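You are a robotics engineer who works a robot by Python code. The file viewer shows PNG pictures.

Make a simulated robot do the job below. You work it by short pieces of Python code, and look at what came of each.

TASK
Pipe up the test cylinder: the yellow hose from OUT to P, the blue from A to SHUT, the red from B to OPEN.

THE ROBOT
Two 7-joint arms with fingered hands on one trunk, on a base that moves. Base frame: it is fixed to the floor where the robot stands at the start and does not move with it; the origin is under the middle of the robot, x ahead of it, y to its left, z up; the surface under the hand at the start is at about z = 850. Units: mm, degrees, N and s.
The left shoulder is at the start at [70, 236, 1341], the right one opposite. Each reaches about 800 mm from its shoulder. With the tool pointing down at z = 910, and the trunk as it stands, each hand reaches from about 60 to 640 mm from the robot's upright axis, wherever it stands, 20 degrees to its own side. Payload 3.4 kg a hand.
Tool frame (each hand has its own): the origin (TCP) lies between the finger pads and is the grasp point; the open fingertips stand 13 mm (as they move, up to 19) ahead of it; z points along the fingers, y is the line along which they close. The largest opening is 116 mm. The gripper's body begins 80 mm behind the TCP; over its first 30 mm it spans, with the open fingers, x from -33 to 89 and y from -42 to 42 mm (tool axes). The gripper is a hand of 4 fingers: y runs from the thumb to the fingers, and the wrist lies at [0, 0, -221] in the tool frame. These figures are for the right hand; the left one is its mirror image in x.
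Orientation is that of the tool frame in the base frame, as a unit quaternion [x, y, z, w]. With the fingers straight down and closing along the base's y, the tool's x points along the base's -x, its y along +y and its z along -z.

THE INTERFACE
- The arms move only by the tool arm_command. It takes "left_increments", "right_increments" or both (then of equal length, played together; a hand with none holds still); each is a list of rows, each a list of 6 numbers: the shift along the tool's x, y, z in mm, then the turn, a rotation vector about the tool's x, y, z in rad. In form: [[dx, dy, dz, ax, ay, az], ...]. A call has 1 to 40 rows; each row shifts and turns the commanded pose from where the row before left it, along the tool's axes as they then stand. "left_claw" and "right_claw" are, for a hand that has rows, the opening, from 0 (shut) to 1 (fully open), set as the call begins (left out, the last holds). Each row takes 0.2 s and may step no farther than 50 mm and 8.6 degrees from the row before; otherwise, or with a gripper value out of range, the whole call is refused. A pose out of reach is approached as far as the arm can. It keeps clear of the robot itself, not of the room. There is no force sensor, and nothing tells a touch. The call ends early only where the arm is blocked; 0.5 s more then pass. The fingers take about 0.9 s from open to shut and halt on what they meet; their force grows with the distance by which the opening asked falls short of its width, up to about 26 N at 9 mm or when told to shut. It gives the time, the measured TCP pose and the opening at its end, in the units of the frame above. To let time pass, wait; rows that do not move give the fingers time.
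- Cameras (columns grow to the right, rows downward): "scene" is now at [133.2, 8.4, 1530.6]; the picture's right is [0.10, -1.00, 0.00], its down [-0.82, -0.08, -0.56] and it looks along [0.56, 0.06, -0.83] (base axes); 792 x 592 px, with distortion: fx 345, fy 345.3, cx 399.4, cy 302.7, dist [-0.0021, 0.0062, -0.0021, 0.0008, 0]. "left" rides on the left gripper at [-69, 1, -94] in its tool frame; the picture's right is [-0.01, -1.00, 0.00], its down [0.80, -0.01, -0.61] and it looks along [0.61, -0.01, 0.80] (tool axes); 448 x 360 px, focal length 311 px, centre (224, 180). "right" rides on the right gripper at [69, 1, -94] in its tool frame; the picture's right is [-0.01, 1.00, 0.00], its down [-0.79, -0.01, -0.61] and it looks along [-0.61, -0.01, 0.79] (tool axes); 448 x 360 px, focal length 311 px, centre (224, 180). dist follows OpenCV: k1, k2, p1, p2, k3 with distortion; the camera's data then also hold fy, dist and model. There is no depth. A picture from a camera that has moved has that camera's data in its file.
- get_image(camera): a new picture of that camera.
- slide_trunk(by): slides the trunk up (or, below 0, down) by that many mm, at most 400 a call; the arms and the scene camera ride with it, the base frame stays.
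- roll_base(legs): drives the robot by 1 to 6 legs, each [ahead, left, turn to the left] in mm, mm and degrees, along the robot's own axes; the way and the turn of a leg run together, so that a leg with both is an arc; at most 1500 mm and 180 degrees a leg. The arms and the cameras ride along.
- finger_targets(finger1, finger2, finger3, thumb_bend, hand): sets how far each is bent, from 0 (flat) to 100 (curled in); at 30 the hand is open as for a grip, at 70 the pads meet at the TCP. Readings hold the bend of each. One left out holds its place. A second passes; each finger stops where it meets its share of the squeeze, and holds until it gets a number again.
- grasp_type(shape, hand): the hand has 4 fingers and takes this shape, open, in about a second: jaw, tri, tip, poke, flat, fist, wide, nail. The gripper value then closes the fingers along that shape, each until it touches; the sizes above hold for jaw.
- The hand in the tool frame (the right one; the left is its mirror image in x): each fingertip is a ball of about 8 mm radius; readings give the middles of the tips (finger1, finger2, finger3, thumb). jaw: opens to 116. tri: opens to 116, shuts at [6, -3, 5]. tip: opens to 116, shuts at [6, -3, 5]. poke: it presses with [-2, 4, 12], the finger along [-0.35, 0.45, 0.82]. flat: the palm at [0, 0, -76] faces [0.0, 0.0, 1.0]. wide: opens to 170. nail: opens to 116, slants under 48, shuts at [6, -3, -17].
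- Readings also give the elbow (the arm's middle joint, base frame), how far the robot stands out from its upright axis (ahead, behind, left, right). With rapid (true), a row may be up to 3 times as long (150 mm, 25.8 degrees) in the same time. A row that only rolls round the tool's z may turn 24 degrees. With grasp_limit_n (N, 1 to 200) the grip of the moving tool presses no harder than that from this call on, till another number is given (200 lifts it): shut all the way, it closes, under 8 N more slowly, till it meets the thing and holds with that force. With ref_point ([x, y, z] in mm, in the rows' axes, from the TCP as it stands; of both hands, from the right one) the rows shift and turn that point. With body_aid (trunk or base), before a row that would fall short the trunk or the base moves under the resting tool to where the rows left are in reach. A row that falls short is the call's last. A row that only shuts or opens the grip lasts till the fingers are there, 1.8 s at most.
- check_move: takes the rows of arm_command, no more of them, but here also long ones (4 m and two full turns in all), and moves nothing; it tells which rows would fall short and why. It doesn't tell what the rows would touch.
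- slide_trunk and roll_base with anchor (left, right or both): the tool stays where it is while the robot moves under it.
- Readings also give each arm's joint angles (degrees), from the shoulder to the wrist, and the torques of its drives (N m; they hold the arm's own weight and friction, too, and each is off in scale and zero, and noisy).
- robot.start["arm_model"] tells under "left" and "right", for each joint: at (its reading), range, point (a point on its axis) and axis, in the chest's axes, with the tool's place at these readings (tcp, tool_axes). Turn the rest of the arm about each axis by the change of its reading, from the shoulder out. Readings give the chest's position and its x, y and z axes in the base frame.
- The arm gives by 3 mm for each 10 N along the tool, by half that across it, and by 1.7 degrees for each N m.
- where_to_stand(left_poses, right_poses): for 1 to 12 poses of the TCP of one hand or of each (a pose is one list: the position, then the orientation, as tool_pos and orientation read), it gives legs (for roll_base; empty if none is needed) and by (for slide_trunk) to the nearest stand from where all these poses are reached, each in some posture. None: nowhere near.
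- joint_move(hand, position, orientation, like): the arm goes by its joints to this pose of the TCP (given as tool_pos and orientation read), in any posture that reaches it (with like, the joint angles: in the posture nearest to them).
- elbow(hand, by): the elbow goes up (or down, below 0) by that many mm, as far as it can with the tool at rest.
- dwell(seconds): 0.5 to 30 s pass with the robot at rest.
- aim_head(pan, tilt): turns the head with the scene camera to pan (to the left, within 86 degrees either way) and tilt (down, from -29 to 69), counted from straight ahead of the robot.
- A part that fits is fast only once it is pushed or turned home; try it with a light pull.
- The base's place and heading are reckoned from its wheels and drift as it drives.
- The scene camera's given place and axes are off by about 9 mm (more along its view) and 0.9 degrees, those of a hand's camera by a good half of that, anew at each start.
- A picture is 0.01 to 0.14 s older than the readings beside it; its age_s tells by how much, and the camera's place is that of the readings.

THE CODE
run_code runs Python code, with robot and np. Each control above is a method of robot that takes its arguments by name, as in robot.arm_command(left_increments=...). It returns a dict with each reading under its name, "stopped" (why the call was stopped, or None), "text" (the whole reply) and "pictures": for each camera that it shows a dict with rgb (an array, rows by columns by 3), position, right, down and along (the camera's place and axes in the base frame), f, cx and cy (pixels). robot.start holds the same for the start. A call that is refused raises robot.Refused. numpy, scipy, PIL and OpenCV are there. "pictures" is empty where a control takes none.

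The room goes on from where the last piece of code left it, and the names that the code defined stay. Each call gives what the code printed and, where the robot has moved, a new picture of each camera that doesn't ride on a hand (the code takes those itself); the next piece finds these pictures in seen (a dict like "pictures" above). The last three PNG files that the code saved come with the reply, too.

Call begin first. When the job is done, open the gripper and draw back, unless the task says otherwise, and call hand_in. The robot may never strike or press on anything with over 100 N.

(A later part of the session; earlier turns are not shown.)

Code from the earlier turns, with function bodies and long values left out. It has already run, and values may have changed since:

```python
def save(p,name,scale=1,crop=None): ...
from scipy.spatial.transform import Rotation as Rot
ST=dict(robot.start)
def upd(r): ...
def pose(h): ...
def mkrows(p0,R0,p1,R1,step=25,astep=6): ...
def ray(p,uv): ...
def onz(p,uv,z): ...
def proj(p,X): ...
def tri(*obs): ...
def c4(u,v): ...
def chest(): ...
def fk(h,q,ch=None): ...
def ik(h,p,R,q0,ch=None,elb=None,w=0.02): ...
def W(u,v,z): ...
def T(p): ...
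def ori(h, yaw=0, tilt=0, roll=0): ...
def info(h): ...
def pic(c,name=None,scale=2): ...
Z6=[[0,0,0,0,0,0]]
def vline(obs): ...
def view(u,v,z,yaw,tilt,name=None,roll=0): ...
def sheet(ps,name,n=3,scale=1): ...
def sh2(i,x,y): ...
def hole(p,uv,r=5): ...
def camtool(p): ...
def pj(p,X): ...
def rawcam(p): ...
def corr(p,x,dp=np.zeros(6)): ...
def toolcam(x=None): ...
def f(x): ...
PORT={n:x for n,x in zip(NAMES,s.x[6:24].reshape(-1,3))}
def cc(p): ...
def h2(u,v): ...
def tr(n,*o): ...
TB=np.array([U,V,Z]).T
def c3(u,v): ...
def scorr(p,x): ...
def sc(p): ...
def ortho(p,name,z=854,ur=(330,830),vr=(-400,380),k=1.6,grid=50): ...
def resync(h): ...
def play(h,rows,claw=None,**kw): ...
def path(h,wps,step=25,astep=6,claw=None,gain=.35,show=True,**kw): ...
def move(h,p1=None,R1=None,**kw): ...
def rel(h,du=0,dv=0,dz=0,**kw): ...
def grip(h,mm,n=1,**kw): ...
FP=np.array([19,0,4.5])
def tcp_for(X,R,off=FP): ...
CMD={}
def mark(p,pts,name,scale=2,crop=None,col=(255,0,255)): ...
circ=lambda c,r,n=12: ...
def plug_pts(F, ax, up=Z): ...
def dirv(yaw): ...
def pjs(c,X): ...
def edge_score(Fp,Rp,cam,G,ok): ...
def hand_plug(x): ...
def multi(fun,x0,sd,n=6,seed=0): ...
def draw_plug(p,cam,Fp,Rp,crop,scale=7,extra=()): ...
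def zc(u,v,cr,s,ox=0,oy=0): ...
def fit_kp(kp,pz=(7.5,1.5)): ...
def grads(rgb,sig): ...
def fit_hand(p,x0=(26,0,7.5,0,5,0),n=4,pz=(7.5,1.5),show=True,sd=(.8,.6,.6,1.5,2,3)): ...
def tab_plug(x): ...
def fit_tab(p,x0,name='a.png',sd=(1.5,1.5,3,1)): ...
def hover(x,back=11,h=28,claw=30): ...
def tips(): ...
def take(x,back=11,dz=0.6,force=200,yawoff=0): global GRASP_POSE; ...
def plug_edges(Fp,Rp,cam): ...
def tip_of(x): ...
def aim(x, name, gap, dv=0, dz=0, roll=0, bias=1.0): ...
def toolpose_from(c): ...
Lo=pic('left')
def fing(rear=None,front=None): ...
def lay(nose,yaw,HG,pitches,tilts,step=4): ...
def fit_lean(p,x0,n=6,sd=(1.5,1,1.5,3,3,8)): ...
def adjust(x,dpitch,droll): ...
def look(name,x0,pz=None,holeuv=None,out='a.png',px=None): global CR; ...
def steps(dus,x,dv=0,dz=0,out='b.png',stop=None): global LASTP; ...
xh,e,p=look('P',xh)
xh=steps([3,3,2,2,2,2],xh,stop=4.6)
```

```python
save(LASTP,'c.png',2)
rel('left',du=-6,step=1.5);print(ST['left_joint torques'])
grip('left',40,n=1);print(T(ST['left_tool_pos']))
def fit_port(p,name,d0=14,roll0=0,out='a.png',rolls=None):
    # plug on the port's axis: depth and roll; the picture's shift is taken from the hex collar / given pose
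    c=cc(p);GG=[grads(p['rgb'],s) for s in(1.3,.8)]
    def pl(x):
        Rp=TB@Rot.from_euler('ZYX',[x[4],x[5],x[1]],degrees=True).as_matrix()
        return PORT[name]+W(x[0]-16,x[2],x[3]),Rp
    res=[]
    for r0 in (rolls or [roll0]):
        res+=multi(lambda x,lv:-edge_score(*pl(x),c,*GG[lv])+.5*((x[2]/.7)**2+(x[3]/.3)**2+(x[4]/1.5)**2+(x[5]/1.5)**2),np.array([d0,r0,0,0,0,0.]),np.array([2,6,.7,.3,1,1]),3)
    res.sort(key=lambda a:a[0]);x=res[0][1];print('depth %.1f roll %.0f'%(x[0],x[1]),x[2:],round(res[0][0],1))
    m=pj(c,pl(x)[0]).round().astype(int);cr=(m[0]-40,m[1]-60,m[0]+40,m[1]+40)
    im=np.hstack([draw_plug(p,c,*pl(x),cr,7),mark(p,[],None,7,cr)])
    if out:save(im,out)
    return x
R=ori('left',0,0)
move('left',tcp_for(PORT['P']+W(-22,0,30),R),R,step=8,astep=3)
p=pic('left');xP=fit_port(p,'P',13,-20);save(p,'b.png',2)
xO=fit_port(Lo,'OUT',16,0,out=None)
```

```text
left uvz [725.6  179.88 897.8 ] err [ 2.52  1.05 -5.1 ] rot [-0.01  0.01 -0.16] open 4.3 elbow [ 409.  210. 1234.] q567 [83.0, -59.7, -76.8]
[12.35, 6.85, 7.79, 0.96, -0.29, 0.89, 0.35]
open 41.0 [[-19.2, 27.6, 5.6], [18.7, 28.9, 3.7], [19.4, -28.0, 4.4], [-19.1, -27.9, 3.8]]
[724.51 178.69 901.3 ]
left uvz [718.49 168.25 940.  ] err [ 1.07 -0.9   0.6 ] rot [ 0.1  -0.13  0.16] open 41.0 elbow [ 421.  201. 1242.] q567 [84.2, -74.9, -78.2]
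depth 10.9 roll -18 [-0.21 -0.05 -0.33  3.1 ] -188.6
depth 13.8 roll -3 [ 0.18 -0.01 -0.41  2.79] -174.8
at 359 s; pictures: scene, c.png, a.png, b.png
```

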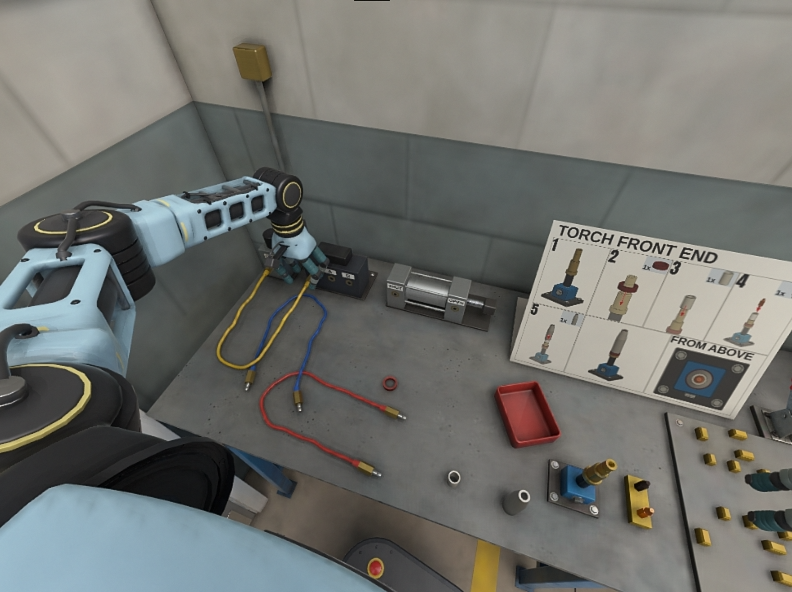

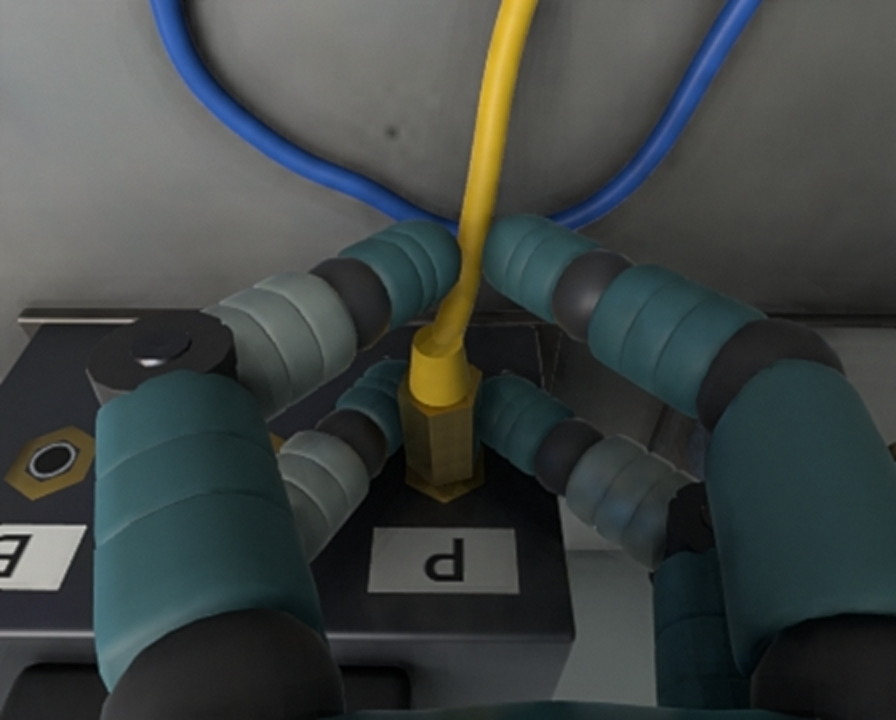

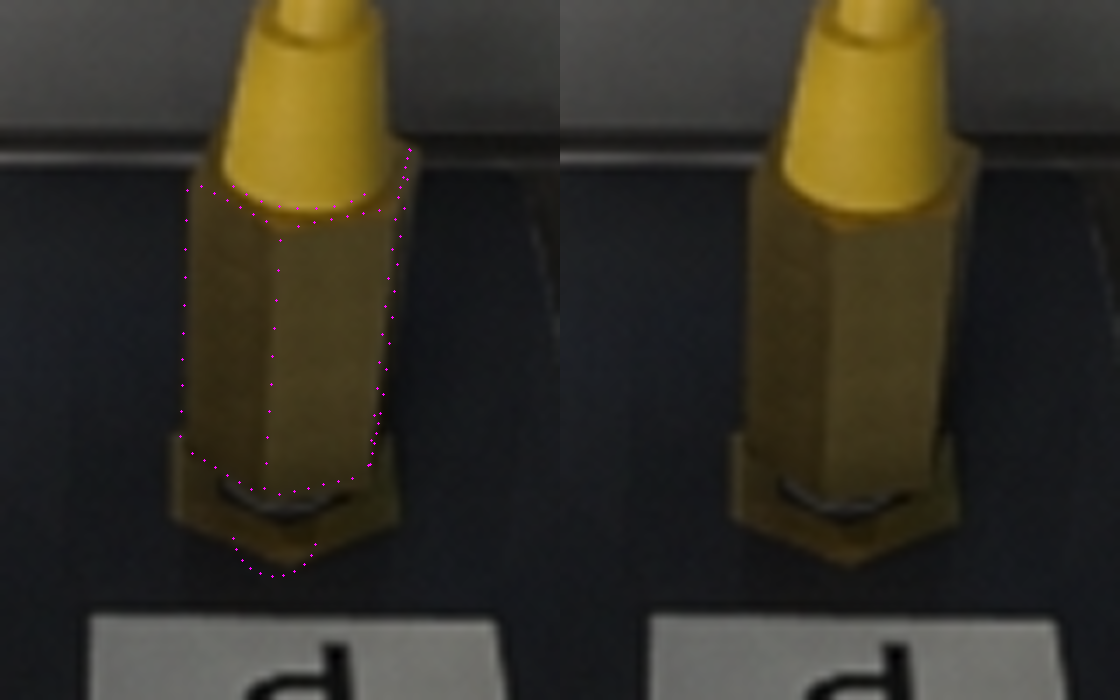

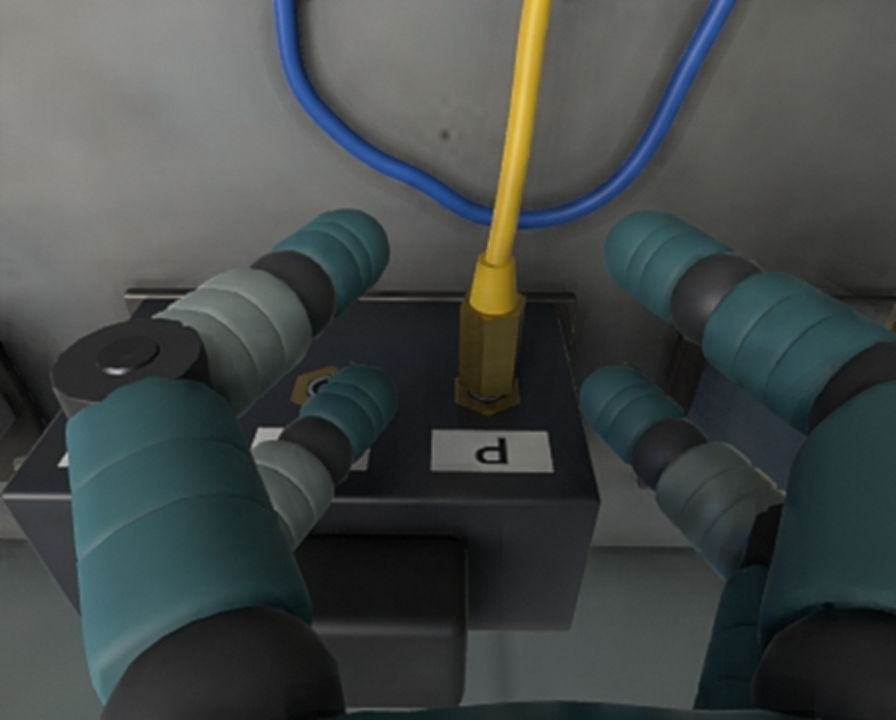

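```python
def behind(name,depth,tilt=12,back=9,roll=0,claw=26,dz=0):
    R=ori('left',0,tilt,roll);G=PORT[name]+W(depth-42-back,0,dz)
    move('left',tcp_for(G+R@[0,0,-25],R),R,step=8,astep=3,claw=claw/116)
    move('left',tcp_for(G,R),R,step=4,gain=0)
    p=pic('left');tp,tR=toolpose_from(cc(p));print('front pair off by',T(tp+tR@FP-G));return p
p1=behind('P',12)
grip('left',0,n=1,grasp_limit_n=10);grip('left',0,n=3,grasp_limit_n=200);p2=pic('left')
sheet([mark(p,[],None,4,(170,90,320,290)) for p in(p1,p2)],'a.png',2);print(ST['left_joint torques'])
```

```text
left uvz [695.63 168.64 928.  ] err [ 0.93 -0.52 -1.81] rot [-0.04 -0.12 -0.23] open 24.7 elbow [ 372.  236. 1258.] q567 [79.5, -57.3, -68.0]
left uvz [700.1  168.46 903.9 ] err [ 0.2  -0.69 -1.46] rot [ 0.07 -0.01 -0.11] open 25.1 elbow [ 382.  230. 1248.] q567 [79.3, -54.8, -69.0]
front pair off by [ 0.52 -0.49 -0.95]
open 0.0 [[-19.5, 10.1, 6.1], [19.0, 10.2, 4.7], [20.2, -11.1, 5.6], [-18.8, -9.0, 5.9]]
open 0.0 [[-19.5, 10.1, 6.1], [18.8, 9.0, 4.7], [19.1, -9.8, 5.1], [-18.7, -8.0, 5.3]]
[8.92, 5.25, 5.98, 1.06, -0.26, 0.55, 0.23]
at 365 s; pictures: scene, a.png
```

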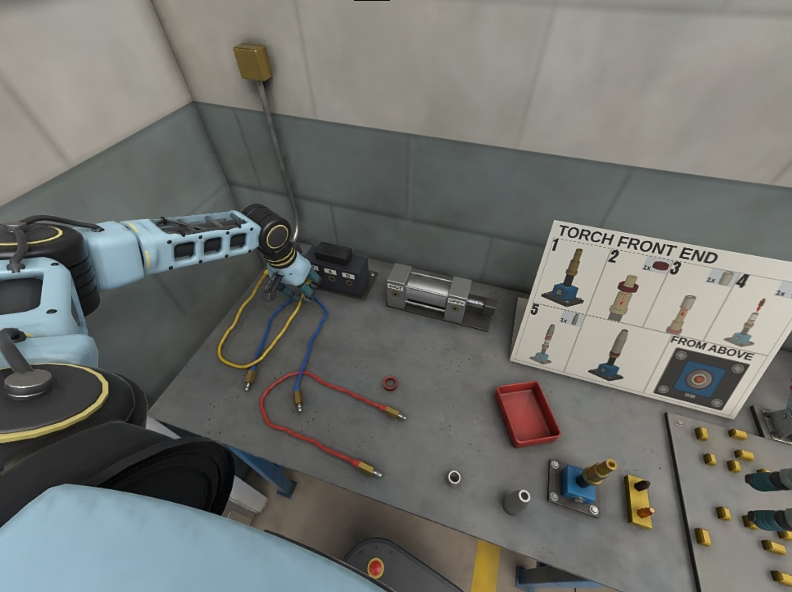

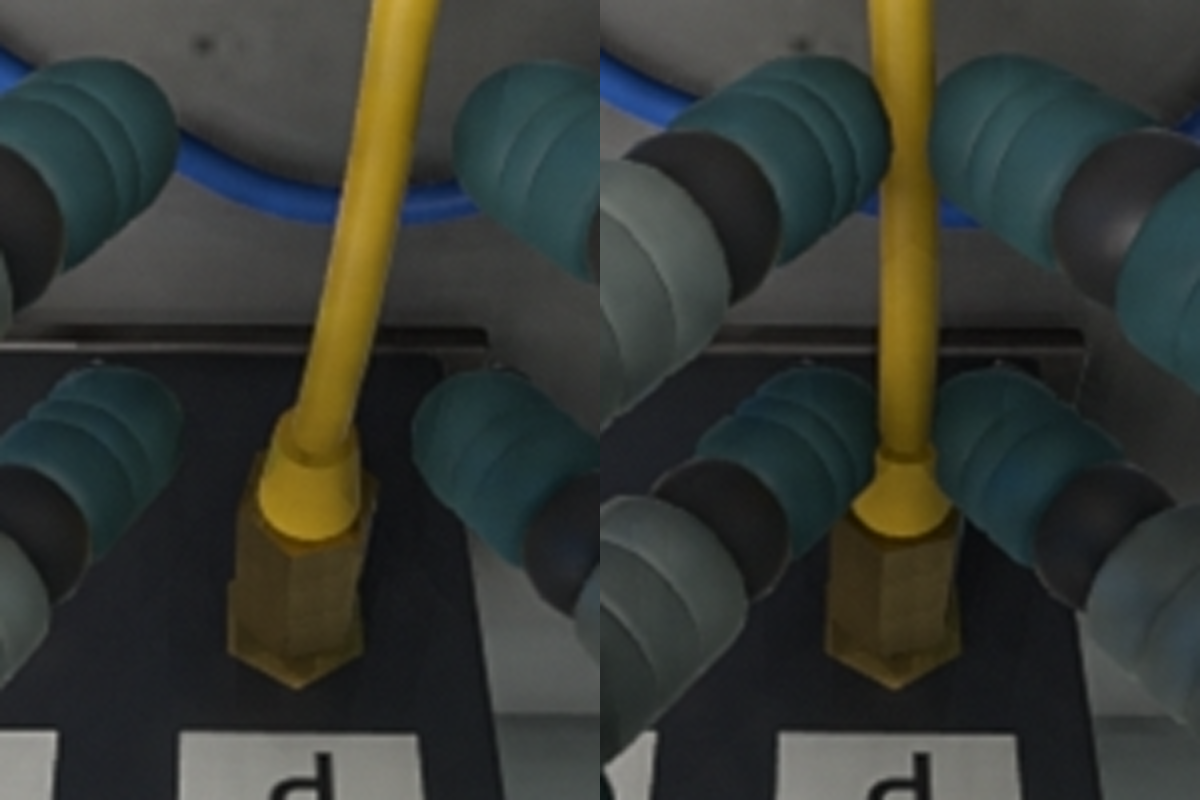

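```python
def push(dus,dz=0,dv=0,out='b.png',stop=5.0,cr=(205,195,285,305)):
    ims=[];global LASTP
    for du in dus:
        rel('left',du=du,dv=dv,dz=dz,step=1.5,show=False)
        p=pic('left');LASTP=p;tp,tR=toolpose_from(cc(p));tq=ST['left_joint torques']
        print('cmd',T(CMD['left'][0]),'tcp',T(tp),'tq567',tq[4:],'front',tips()[1:3])
        ims.append(mark(p,[],None,4,cr))
        if abs(tq[5]-.15)>stop: print('force stop');break
    sheet(ims,out,4)
push([2,2,2,2,2,2,2],dz=0.1)
```

```text
cmd [701.9  169.15 905.46] tcp [700.73 168.72 904.05] tq567 [-0.47, 1.39, 0.18] front [[18.8, 9.0, 4.7], [19.1, -9.8, 5.1]]
cmd [703.9  169.15 905.56] tcp [700.73 169.38 904.87] tq567 [-0.63, 1.91, 0.2] front [[18.8, 9.0, 4.7], [19.1, -9.8, 5.1]]
cmd [705.9  169.15 905.66] tcp [701.09 169.22 904.64] tq567 [-1.06, 2.93, 0.18] front [[18.8, 9.0, 4.7], [19.1, -9.8, 5.1]]
cmd [707.9  169.15 905.76] tcp [704.7  170.21 904.54] tq567 [-0.93, 2.74, 0.21] front [[18.8, 9.0, 4.7], [19.1, -9.8, 5.1]]
cmd [709.9  169.15 905.86] tcp [704.6  169.13 904.67] tq567 [-0.89, 2.68, 0.18] front [[18.8, 9.0, 4.7], [19.1, -9.8, 5.1]]
cmd [711.9  169.15 905.96] tcp [704.89 169.12 904.46] tq567 [-0.99, 3.46, 0.19] front [[18.8, 9.0, 4.7], [19.1, -9.8, 5.1]]
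cmd [713.9  169.15 906.06] tcp [705.34 168.73 905.03] tq567 [-1.34, 4.54, 0.11] front [[18.8, 9.0, 4.7], [19.1, -9.8, 5.1]]
at 370 s; pictures: scene, b.png
```

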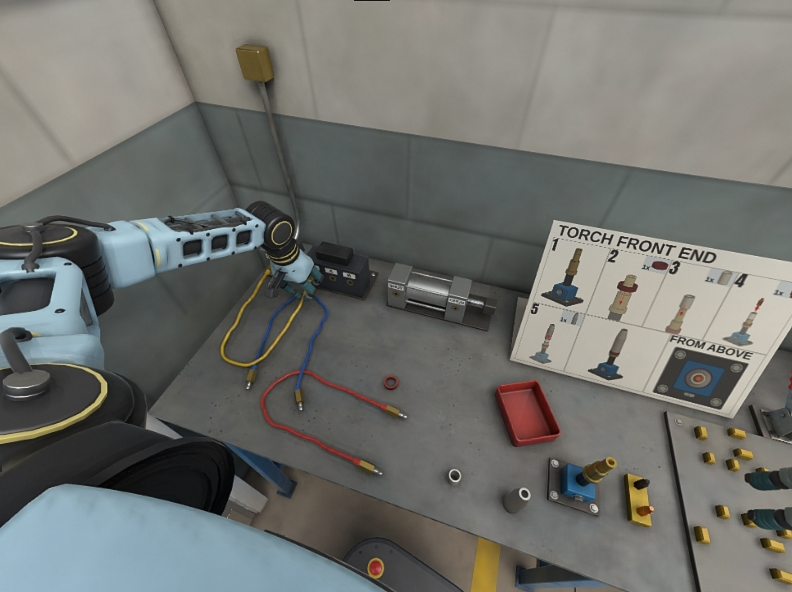

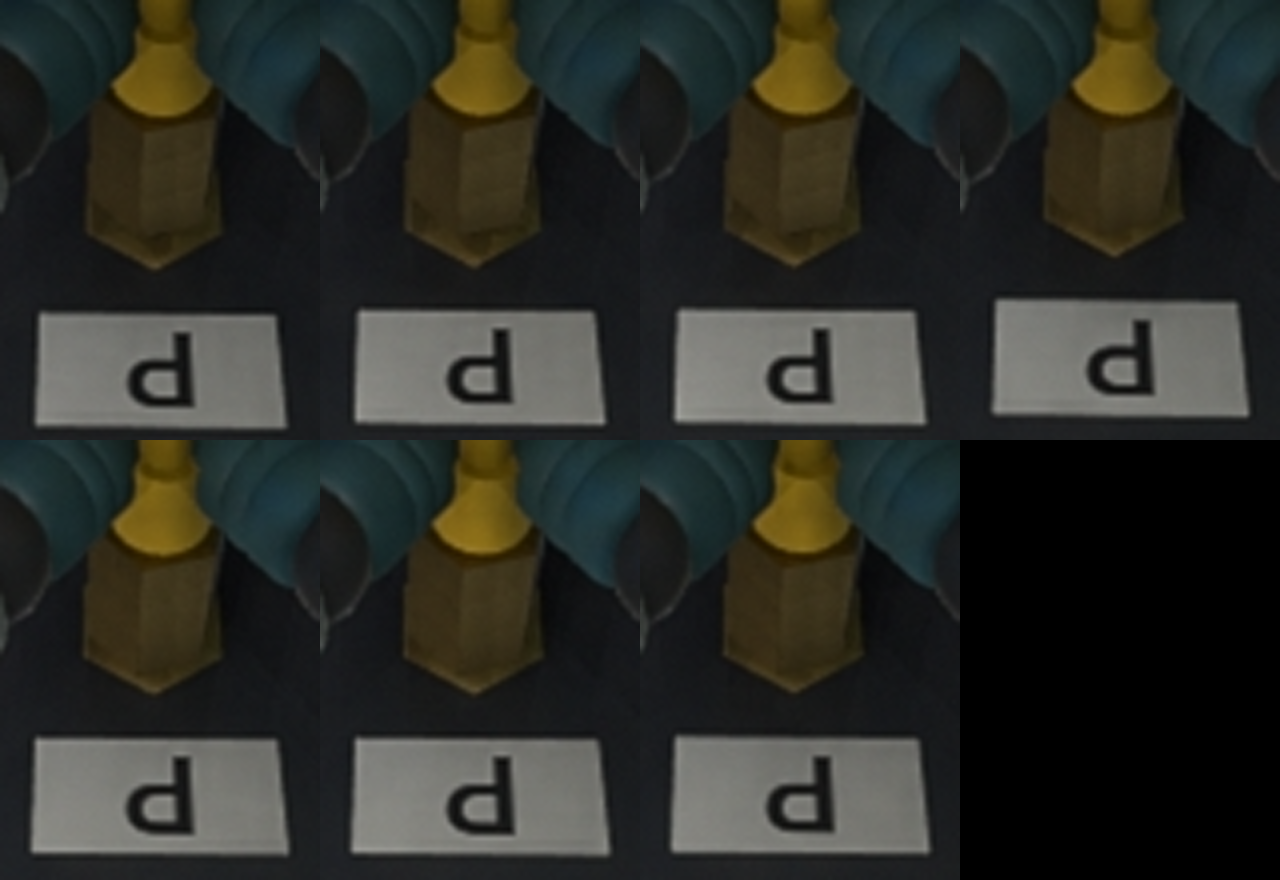

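```python
push([-10.5,-3,-2,5],dz=-0.2)
grip('left',30,n=1)
rel('left',du=-12,dz=40,step=8)
move('left',W(700,90,960),ori('left',65,5),step=15,claw=0.7);pS=pic('left');save(pS,'a.png',2)
move('left',W(640,270,1060),ori('left',0,10),claw=30/116)
S=pic('scene');ortho(sc(S),'c.png');
```

```text
cmd [703.4  169.15 905.86] tcp [704.59 169.88 903.81] tq567 [-0.28, 0.9, 0.28] front [[18.8, 9.0, 4.7], [19.1, -9.8, 5.1]]
cmd [700.4  169.15 905.66] tcp [704.21 169.56 903.68] tq567 [0.21, -0.85, 0.27] front [[18.8, 9.0, 4.7], [19.1, -9.8, 5.1]]
cmd [698.4  169.15 905.46] tcp [703.82 168.58 903.76] tq567 [0.49, -1.9, 0.23] front [[18.8, 9.0, 4.7], [19.1, -9.8, 5.1]]
cmd [703.4  169.15 905.26] tcp [704.32 169.18 904.4 ] tq567 [-0.07, -0.21, 0.17] front [[18.8, 9.0, 4.7], [19.1, -9.8, 5.1]]
open 32.0 [[-19.4, 24.1, 4.4], [19.3, 23.7, 5.2], [19.1, -23.1, 4.5], [-18.7, -23.0, 4.4]]
left uvz [692.97 169.13 943.9 ] err [ 1.57 -0.03 -1.36] rot [ 0.06 -0.01  0.01] open 31.1 elbow [ 367.  243. 1262.] q567 [79.6, -59.6, -67.6]
left uvz [699.48  89.91 960.1 ] err [-0.52 -0.09  0.1 ] rot [0.01 0.12 0.32] open 80.6 elbow [ 423.  199. 1248.] q567 [75.3, -79.4, 7.2]
left uvz [ 641.56  270.25 1057.8 ] err [ 1.56  0.25 -2.2 ] rot [-0.31 -0.01  0.19] open 29.0 elbow [ 298.  267. 1311.] q567 [92.6, -72.9, -84.8]
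at 383 s; pictures: scene, b.png, a.png, c.png
```

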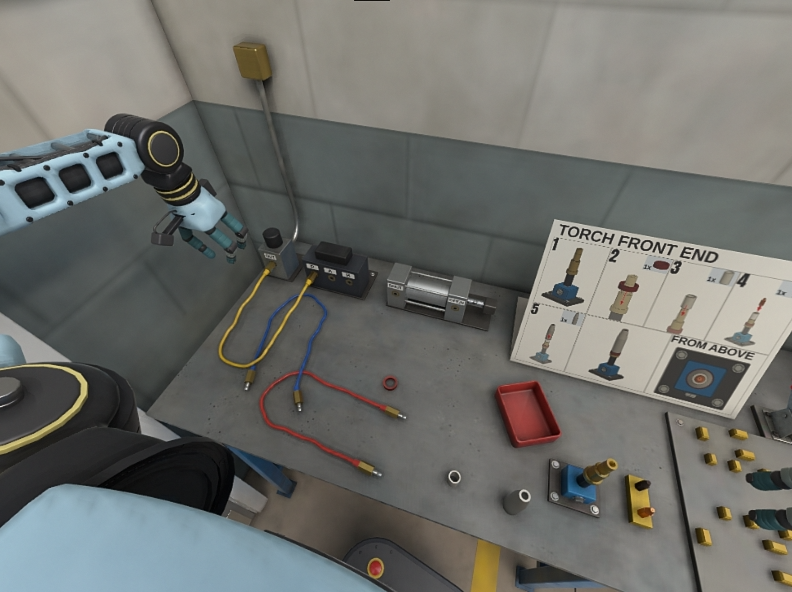

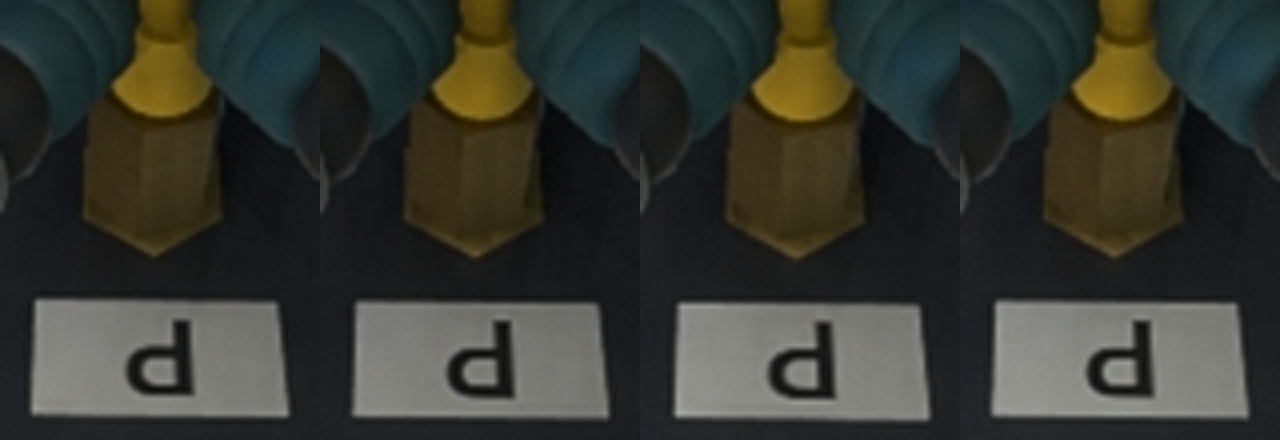

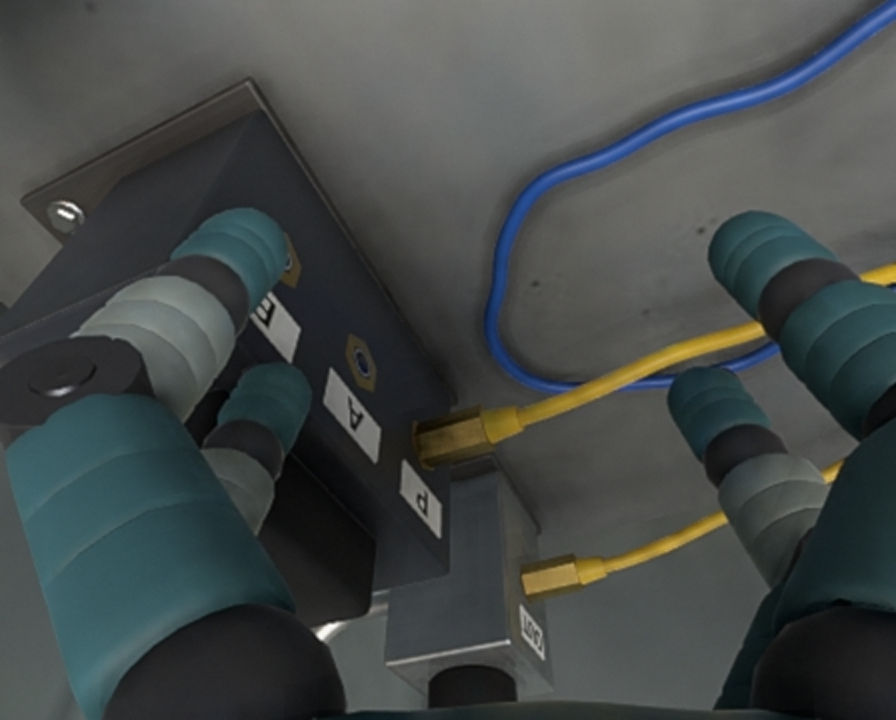

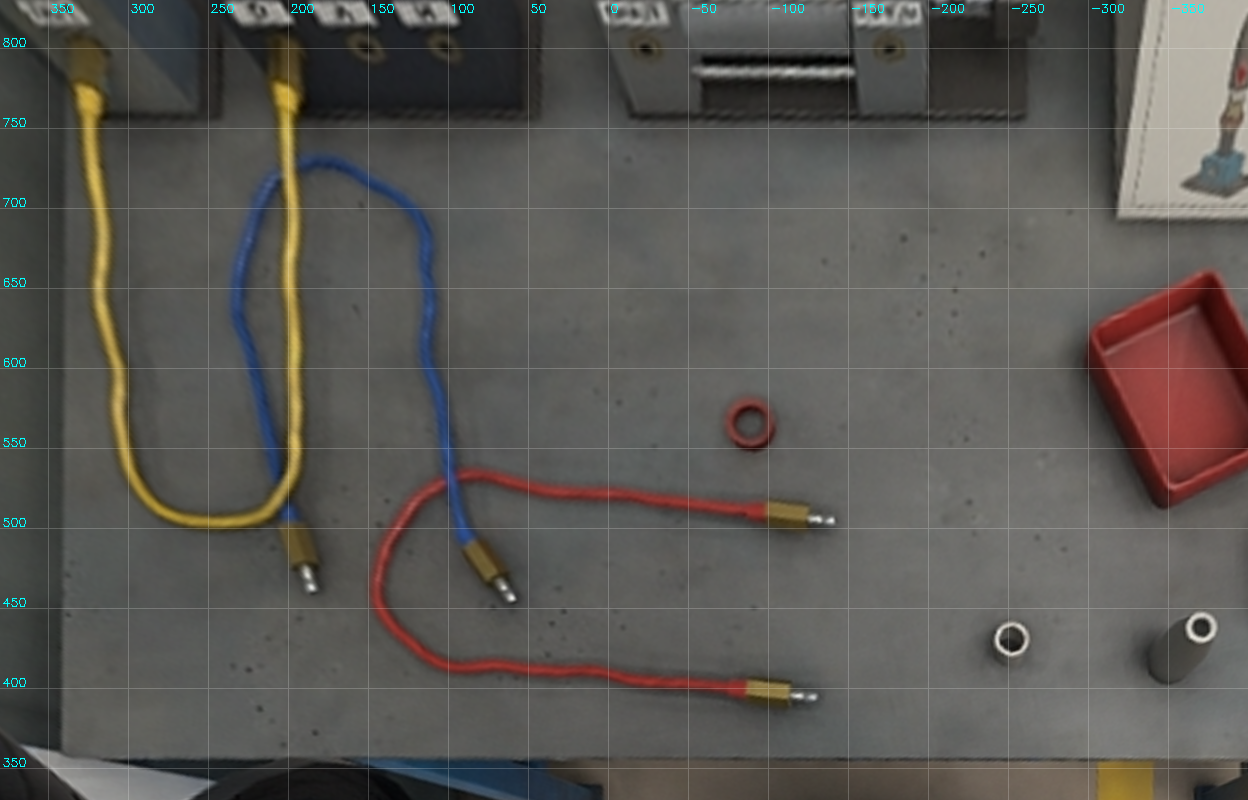

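```python
R=ori('left',0,0)
path('left',[(W(620,130,1000),R),(tcp_for(W(645,112,890),R),R)],claw=22/116)
p=pic('left');ortho(cc(p),'a.png',z=853,ur=(560,740),vr=(60,240),k=4.5,grid=10);save(p,'b.png',2)
```

```text
left uvz [626.6  113.65 894.3 ] err [ 0.6   1.65 -0.2 ] rot [-0.11  0.01  0.16] open 21.8 elbow [ 377.  232. 1249.] q567 [78.9, -65.3, -58.0]
at 386 s; pictures: scene, a.png, b.png
```

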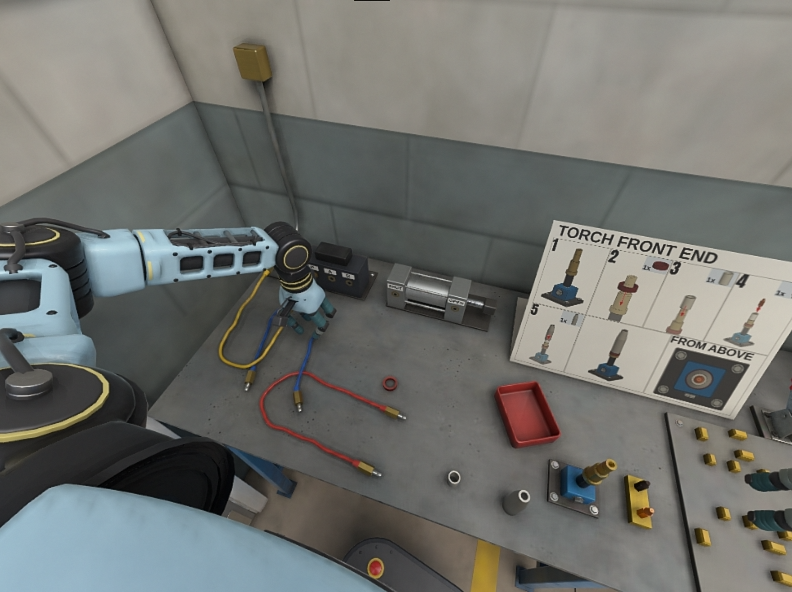

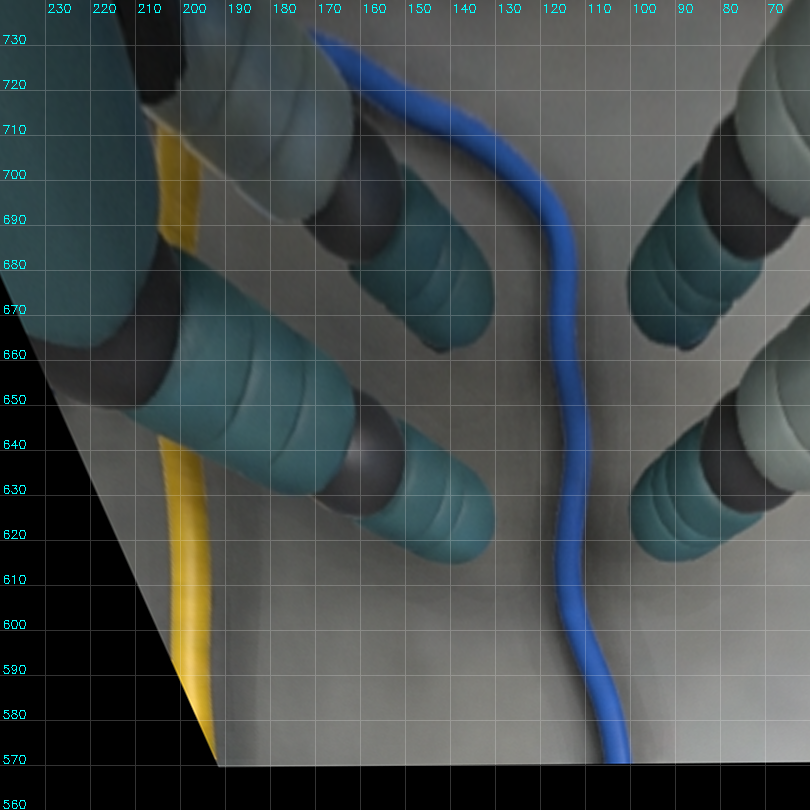

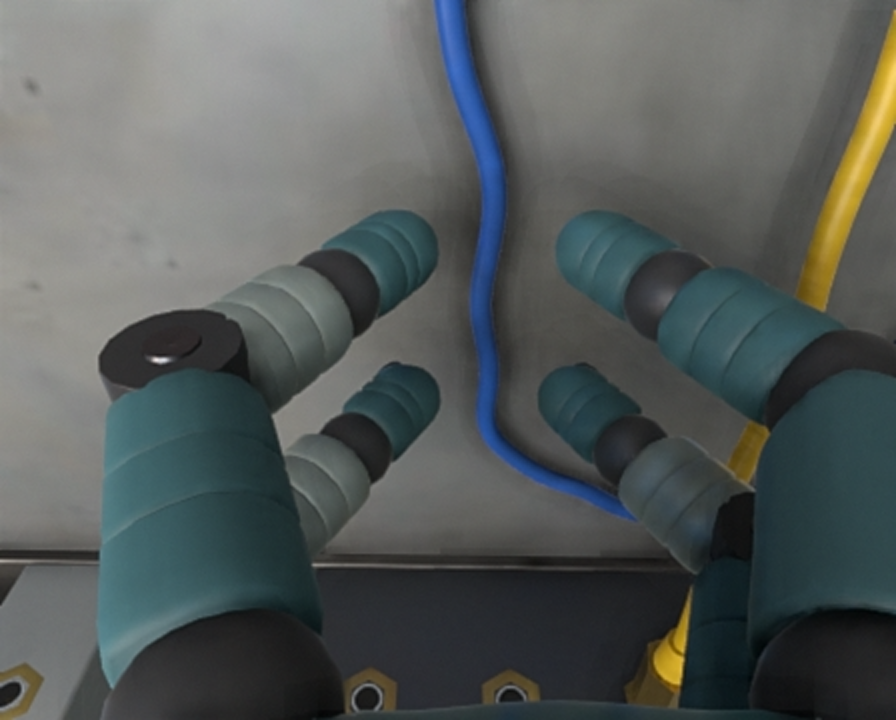

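```python
G=W(650,112.5,858)
move('left',tcp_for(G+[0,0,8],R),R,step=8,gain=0);move('left',tcp_for(G,R),R,step=2,gain=0)
grip('left',0,n=1,grasp_limit_n=10);grip('left',0,n=3,grasp_limit_n=18)
rel('left',dz=12,step=3);print(tips());p1=pic('left')
path('left',[(W(625,60,885),ori('left',-15,0)),(W(620,0,895),ori('left',-35,0))],step=7,astep=3);print(tips());p2=pic('left')
sheet([p1,p2],'b.png',2,1.4)
S=pic('scene');ortho(sc(S),'a.png');
```

```text
left uvz [630.61 111.43 871.9 ] err [-0.39 -1.07  1.4 ] rot [-0.11  0.01  0.16] open 21.8 elbow [ 386.  225. 1238.] q567 [78.1, -62.7, -58.9]
left uvz [631.84 112.79 863.8 ] err [0.84 0.29 1.3 ] rot [0.   0.   0.16] open 22.3 elbow [ 388.  223. 1231.] q567 [77.9, -61.9, -59.2]
open 3.2 [[-19.1, 9.9, 5.2], [19.5, 9.8, 5.2], [19.4, -8.6, 6.1], [-18.9, -10.3, 5.2]]
open 0.3 [[-18.5, 7.9, 6.1], [19.7, 7.9, 6.0], [19.0, -7.0, 6.1], [-19.1, -8.0, 5.8]]
left uvz [631.41 112.27 874.6 ] err [ 0.41 -0.23  0.1 ] rot [0.   0.   0.16] open 0.3 elbow [ 385.  226. 1240.] q567 [78.2, -63.2, -58.9]
[[-18.5, 7.9, 6.1], [19.7, 7.9, 6.0], [19.0, -7.0, 6.1], [-19.1, -8.0, 5.8]]
left uvz [619.93  -1.15 895.4 ] err [-0.07 -1.15  0.4 ] rot [ 0.14  0.31 -0.31] open 0.3 elbow [ 418.  199. 1231.] q567 [72.5, -70.5, -74.8]
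[[-18.5, 7.9, 6.1], [19.7, 7.9, 6.0], [19.0, -7.0, 6.1], [-19.1, -8.0, 5.8]]
at 396 s; pictures: scene, b.png, a.png
```

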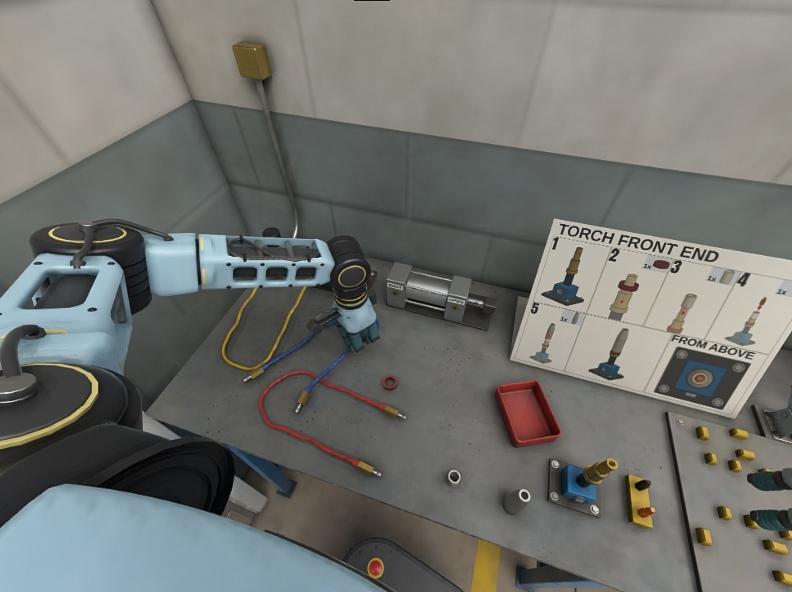

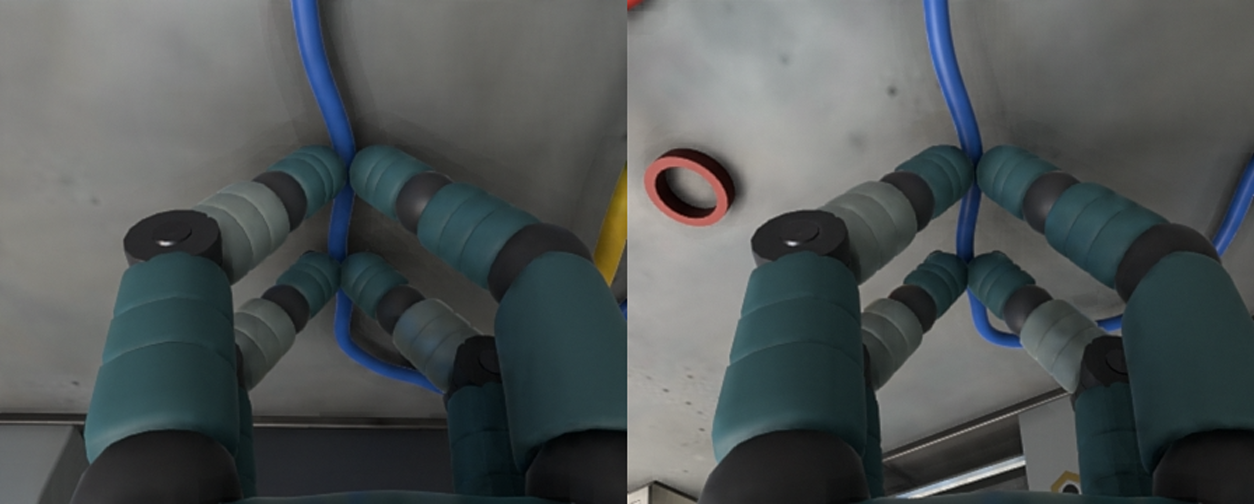

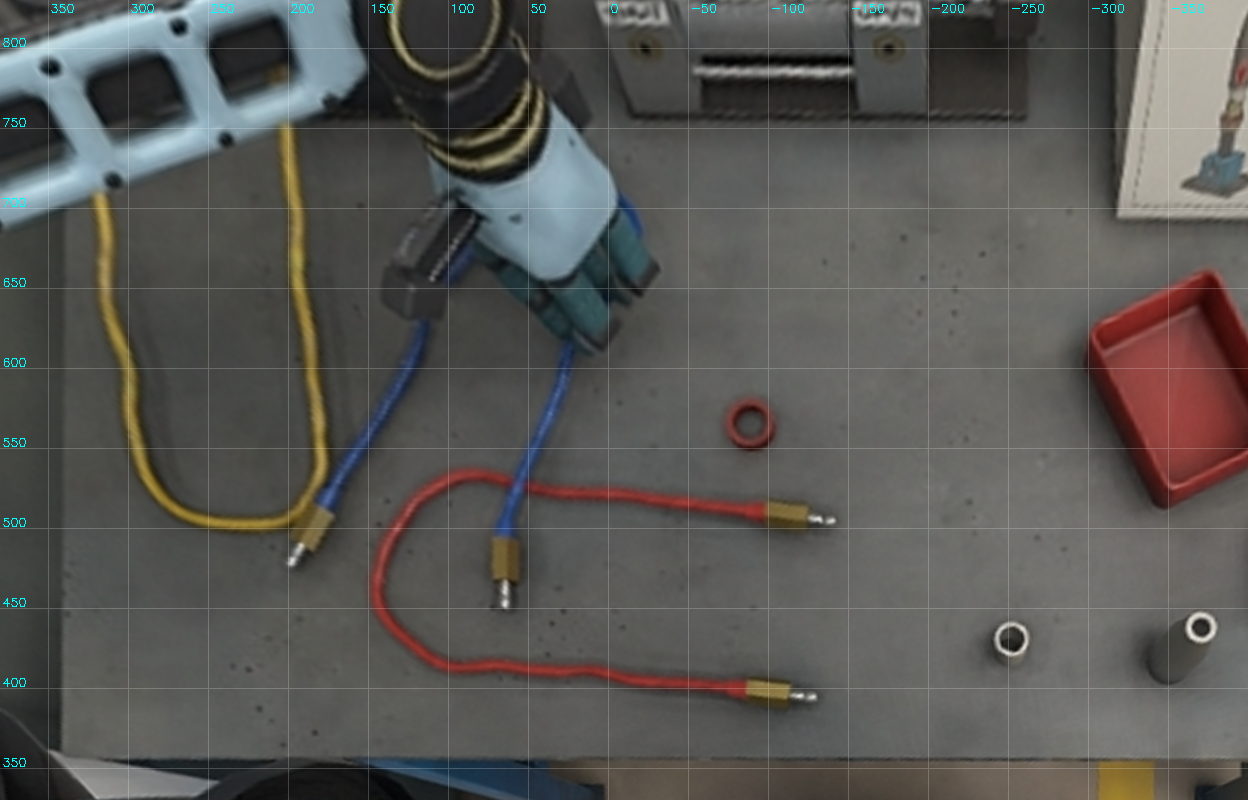

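```python
path('left',[(W(630,-22,885),ori('left',-38,0)),(W(630,-22,866),None)],step=6,astep=3)
grip('left',24,n=1)
rel('left',dz=60,step=12)
move('left',W(640,270,1060),ori('left',0,10))
S=pic('scene');ortho(sc(S),'a.png');
```

```text
left uvz [630.59 -21.36 864.6 ] err [ 0.59  0.64 -1.4 ] rot [ 0.01 -0.26  0.13] open 0.3 elbow [ 431.  178. 1211.] q567 [70.1, -68.1, -76.5]
open 25.9 [[-18.7, 21.1, 4.1], [18.9, 21.3, 5.4], [18.5, -21.3, 4.8], [-19.5, -21.2, 4.4]]
left uvz [629.65 -20.94 924.7 ] err [-0.55  0.83 -0.81] rot [ 0.   -0.17  0.08] open 24.6 elbow [ 424.  192. 1231.] q567 [73.2, -75.6, -75.5]
left uvz [ 640.04  271.21 1058.2 ] err [ 0.04  1.21 -1.8 ] rot [-0.28 -0.01 -0.15] open 24.6 elbow [ 296.  268. 1310.] q567 [92.6, -73.1, -85.2]
at 404 s; pictures: scene, a.png
```

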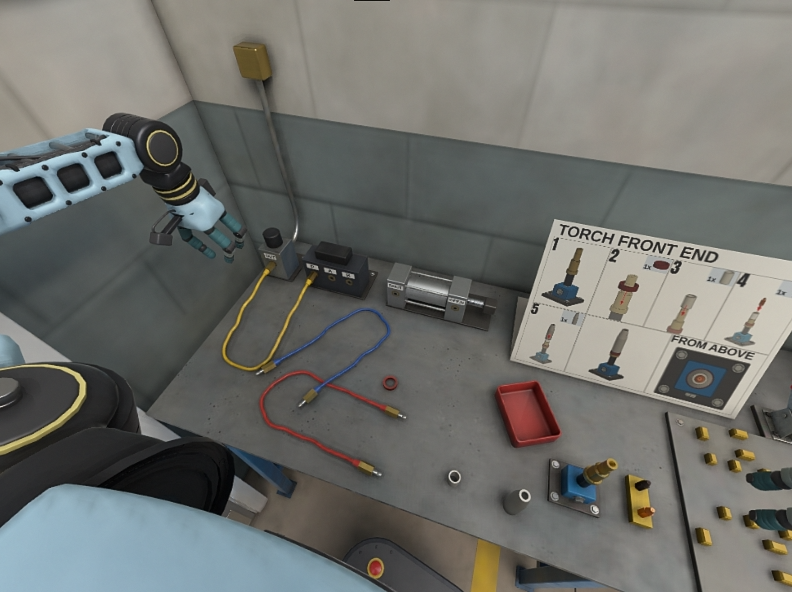

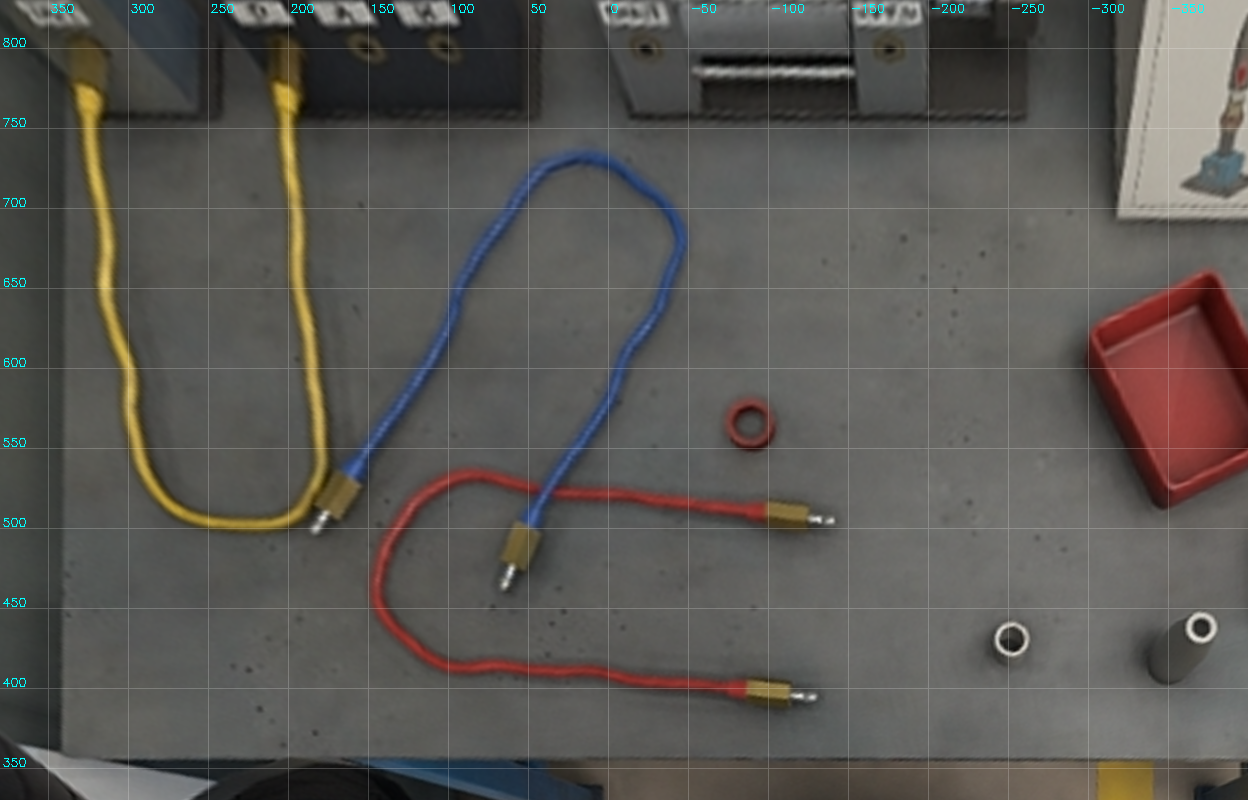

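```python
def hose_grab(Gf,yaw,claw=22,z=858,force=18,look=True):
    R=ori('left',yaw,0);G=W(Gf[0],Gf[1],z)
    move('left',tcp_for(G+[0,0,9],R),R,step=8,gain=0,claw=claw/116,show=False);move('left',tcp_for(G,R),R,step=2,gain=0)
    p=pic('left')
    grip('left',0,n=1,grasp_limit_n=10);grip('left',0,n=3,grasp_limit_n=force)
    rel('left',dz=12,step=3,show=False);print(tips());return p,pic('left')
R=ori('left',-18,0)
path('left',[(W(630,60,1000),R),(tcp_for(W(672,-44,890),R),R)],claw=22/116)
p=pic('left');ortho(cc(p),'a.png',z=853,ur=(570,750),vr=(-110,70),k=4.5,grid=10);
```

```text
left uvz [653.24 -37.38 893.1 ] err [-0.69  0.75 -1.4 ] rot [ 0.14  0.08 -0.08] open 19.5 elbow [ 448.  164. 1210.] q567 [71.8, -73.3, -58.3]
at 408 s; pictures: scene, a.png
```

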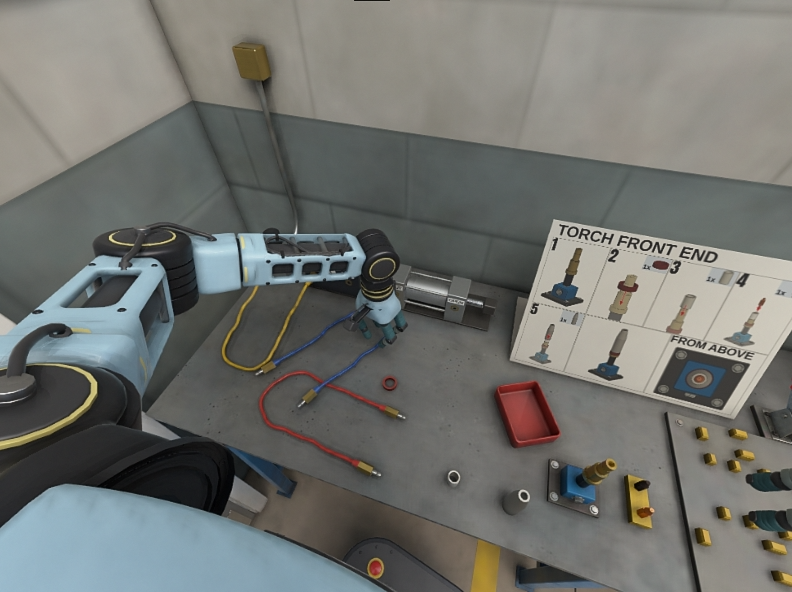

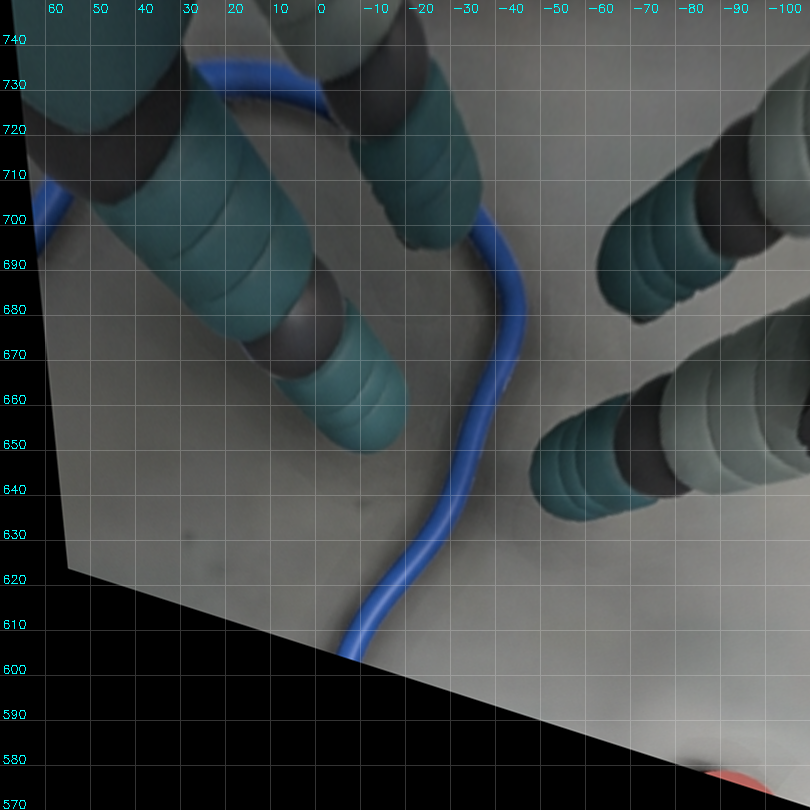

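```python
p1,p2=hose_grab((673,-42.7),-19)
path('left',[(W(645,-50,885),ori('left',-24,0)),(W(620,-76,885),ori('left',-36,0)),(W(620,-76,871),None)],step=6,astep=3);p3=pic('left')
grip('left',22,n=1)
rel('left',dz=50,step=12)
R=ori('left',45,0)
move('left',W(670,-80,915),R)
p=pic('left');ortho(cc(p),'a.png',z=853,ur=(590,770),vr=(-160,20),k=4.5,grid=10);sheet([p2,p3,p],'b.png',3)
```

```text
left uvz [654.8  -37.72 863.4 ] err [-0.23 -1.21  0.9 ] rot [ 0.14  0.08 -0.12] open 21.9 elbow [ 444.  158. 1199.] q567 [70.7, -70.0, -60.8]
open 0.0 [[-18.3, 6.6, 5.9], [20.1, 6.4, 7.9], [19.2, -6.5, 7.1], [-18.5, -5.8, 4.7]]
open 0.0 [[-18.8, 5.7, 6.5], [19.1, 4.8, 6.1], [18.6, -6.7, 6.4], [-19.3, -5.3, 5.8]]
[[-18.8, 5.7, 6.5], [19.1, 4.8, 6.1], [18.6, -6.7, 6.4], [-19.3, -5.3, 5.8]]
left uvz [620.2  -76.62 870.3 ] err [ 0.2  -0.62 -0.7 ] rot [ 0.06 -0.15  0.1 ] open 0.0 elbow [ 449.  154. 1202.] q567 [67.8, -70.9, -66.6]
open 22.7 [[-18.9, 18.9, 4.8], [18.4, 19.4, 5.0], [19.4, -19.0, 5.5], [-19.1, -19.2, 5.3]]
left uvz [620.66 -74.57 920.6 ] err [ 0.59  1.65 -0.15] rot [ 0.04 -0.1   0.31] open 22.2 elbow [ 444.  166. 1220.] q567 [70.8, -77.1, -65.6]
left uvz [671.1 -80.4 916. ] err [ 1.1 -0.4  1. ] rot [ 0.16  0.28 -0.35] open 22.2 elbow [ 460.  134. 1203.] q567 [70.2, -80.1, 6.0]
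at 424 s; pictures: scene, a.png, b.png
```

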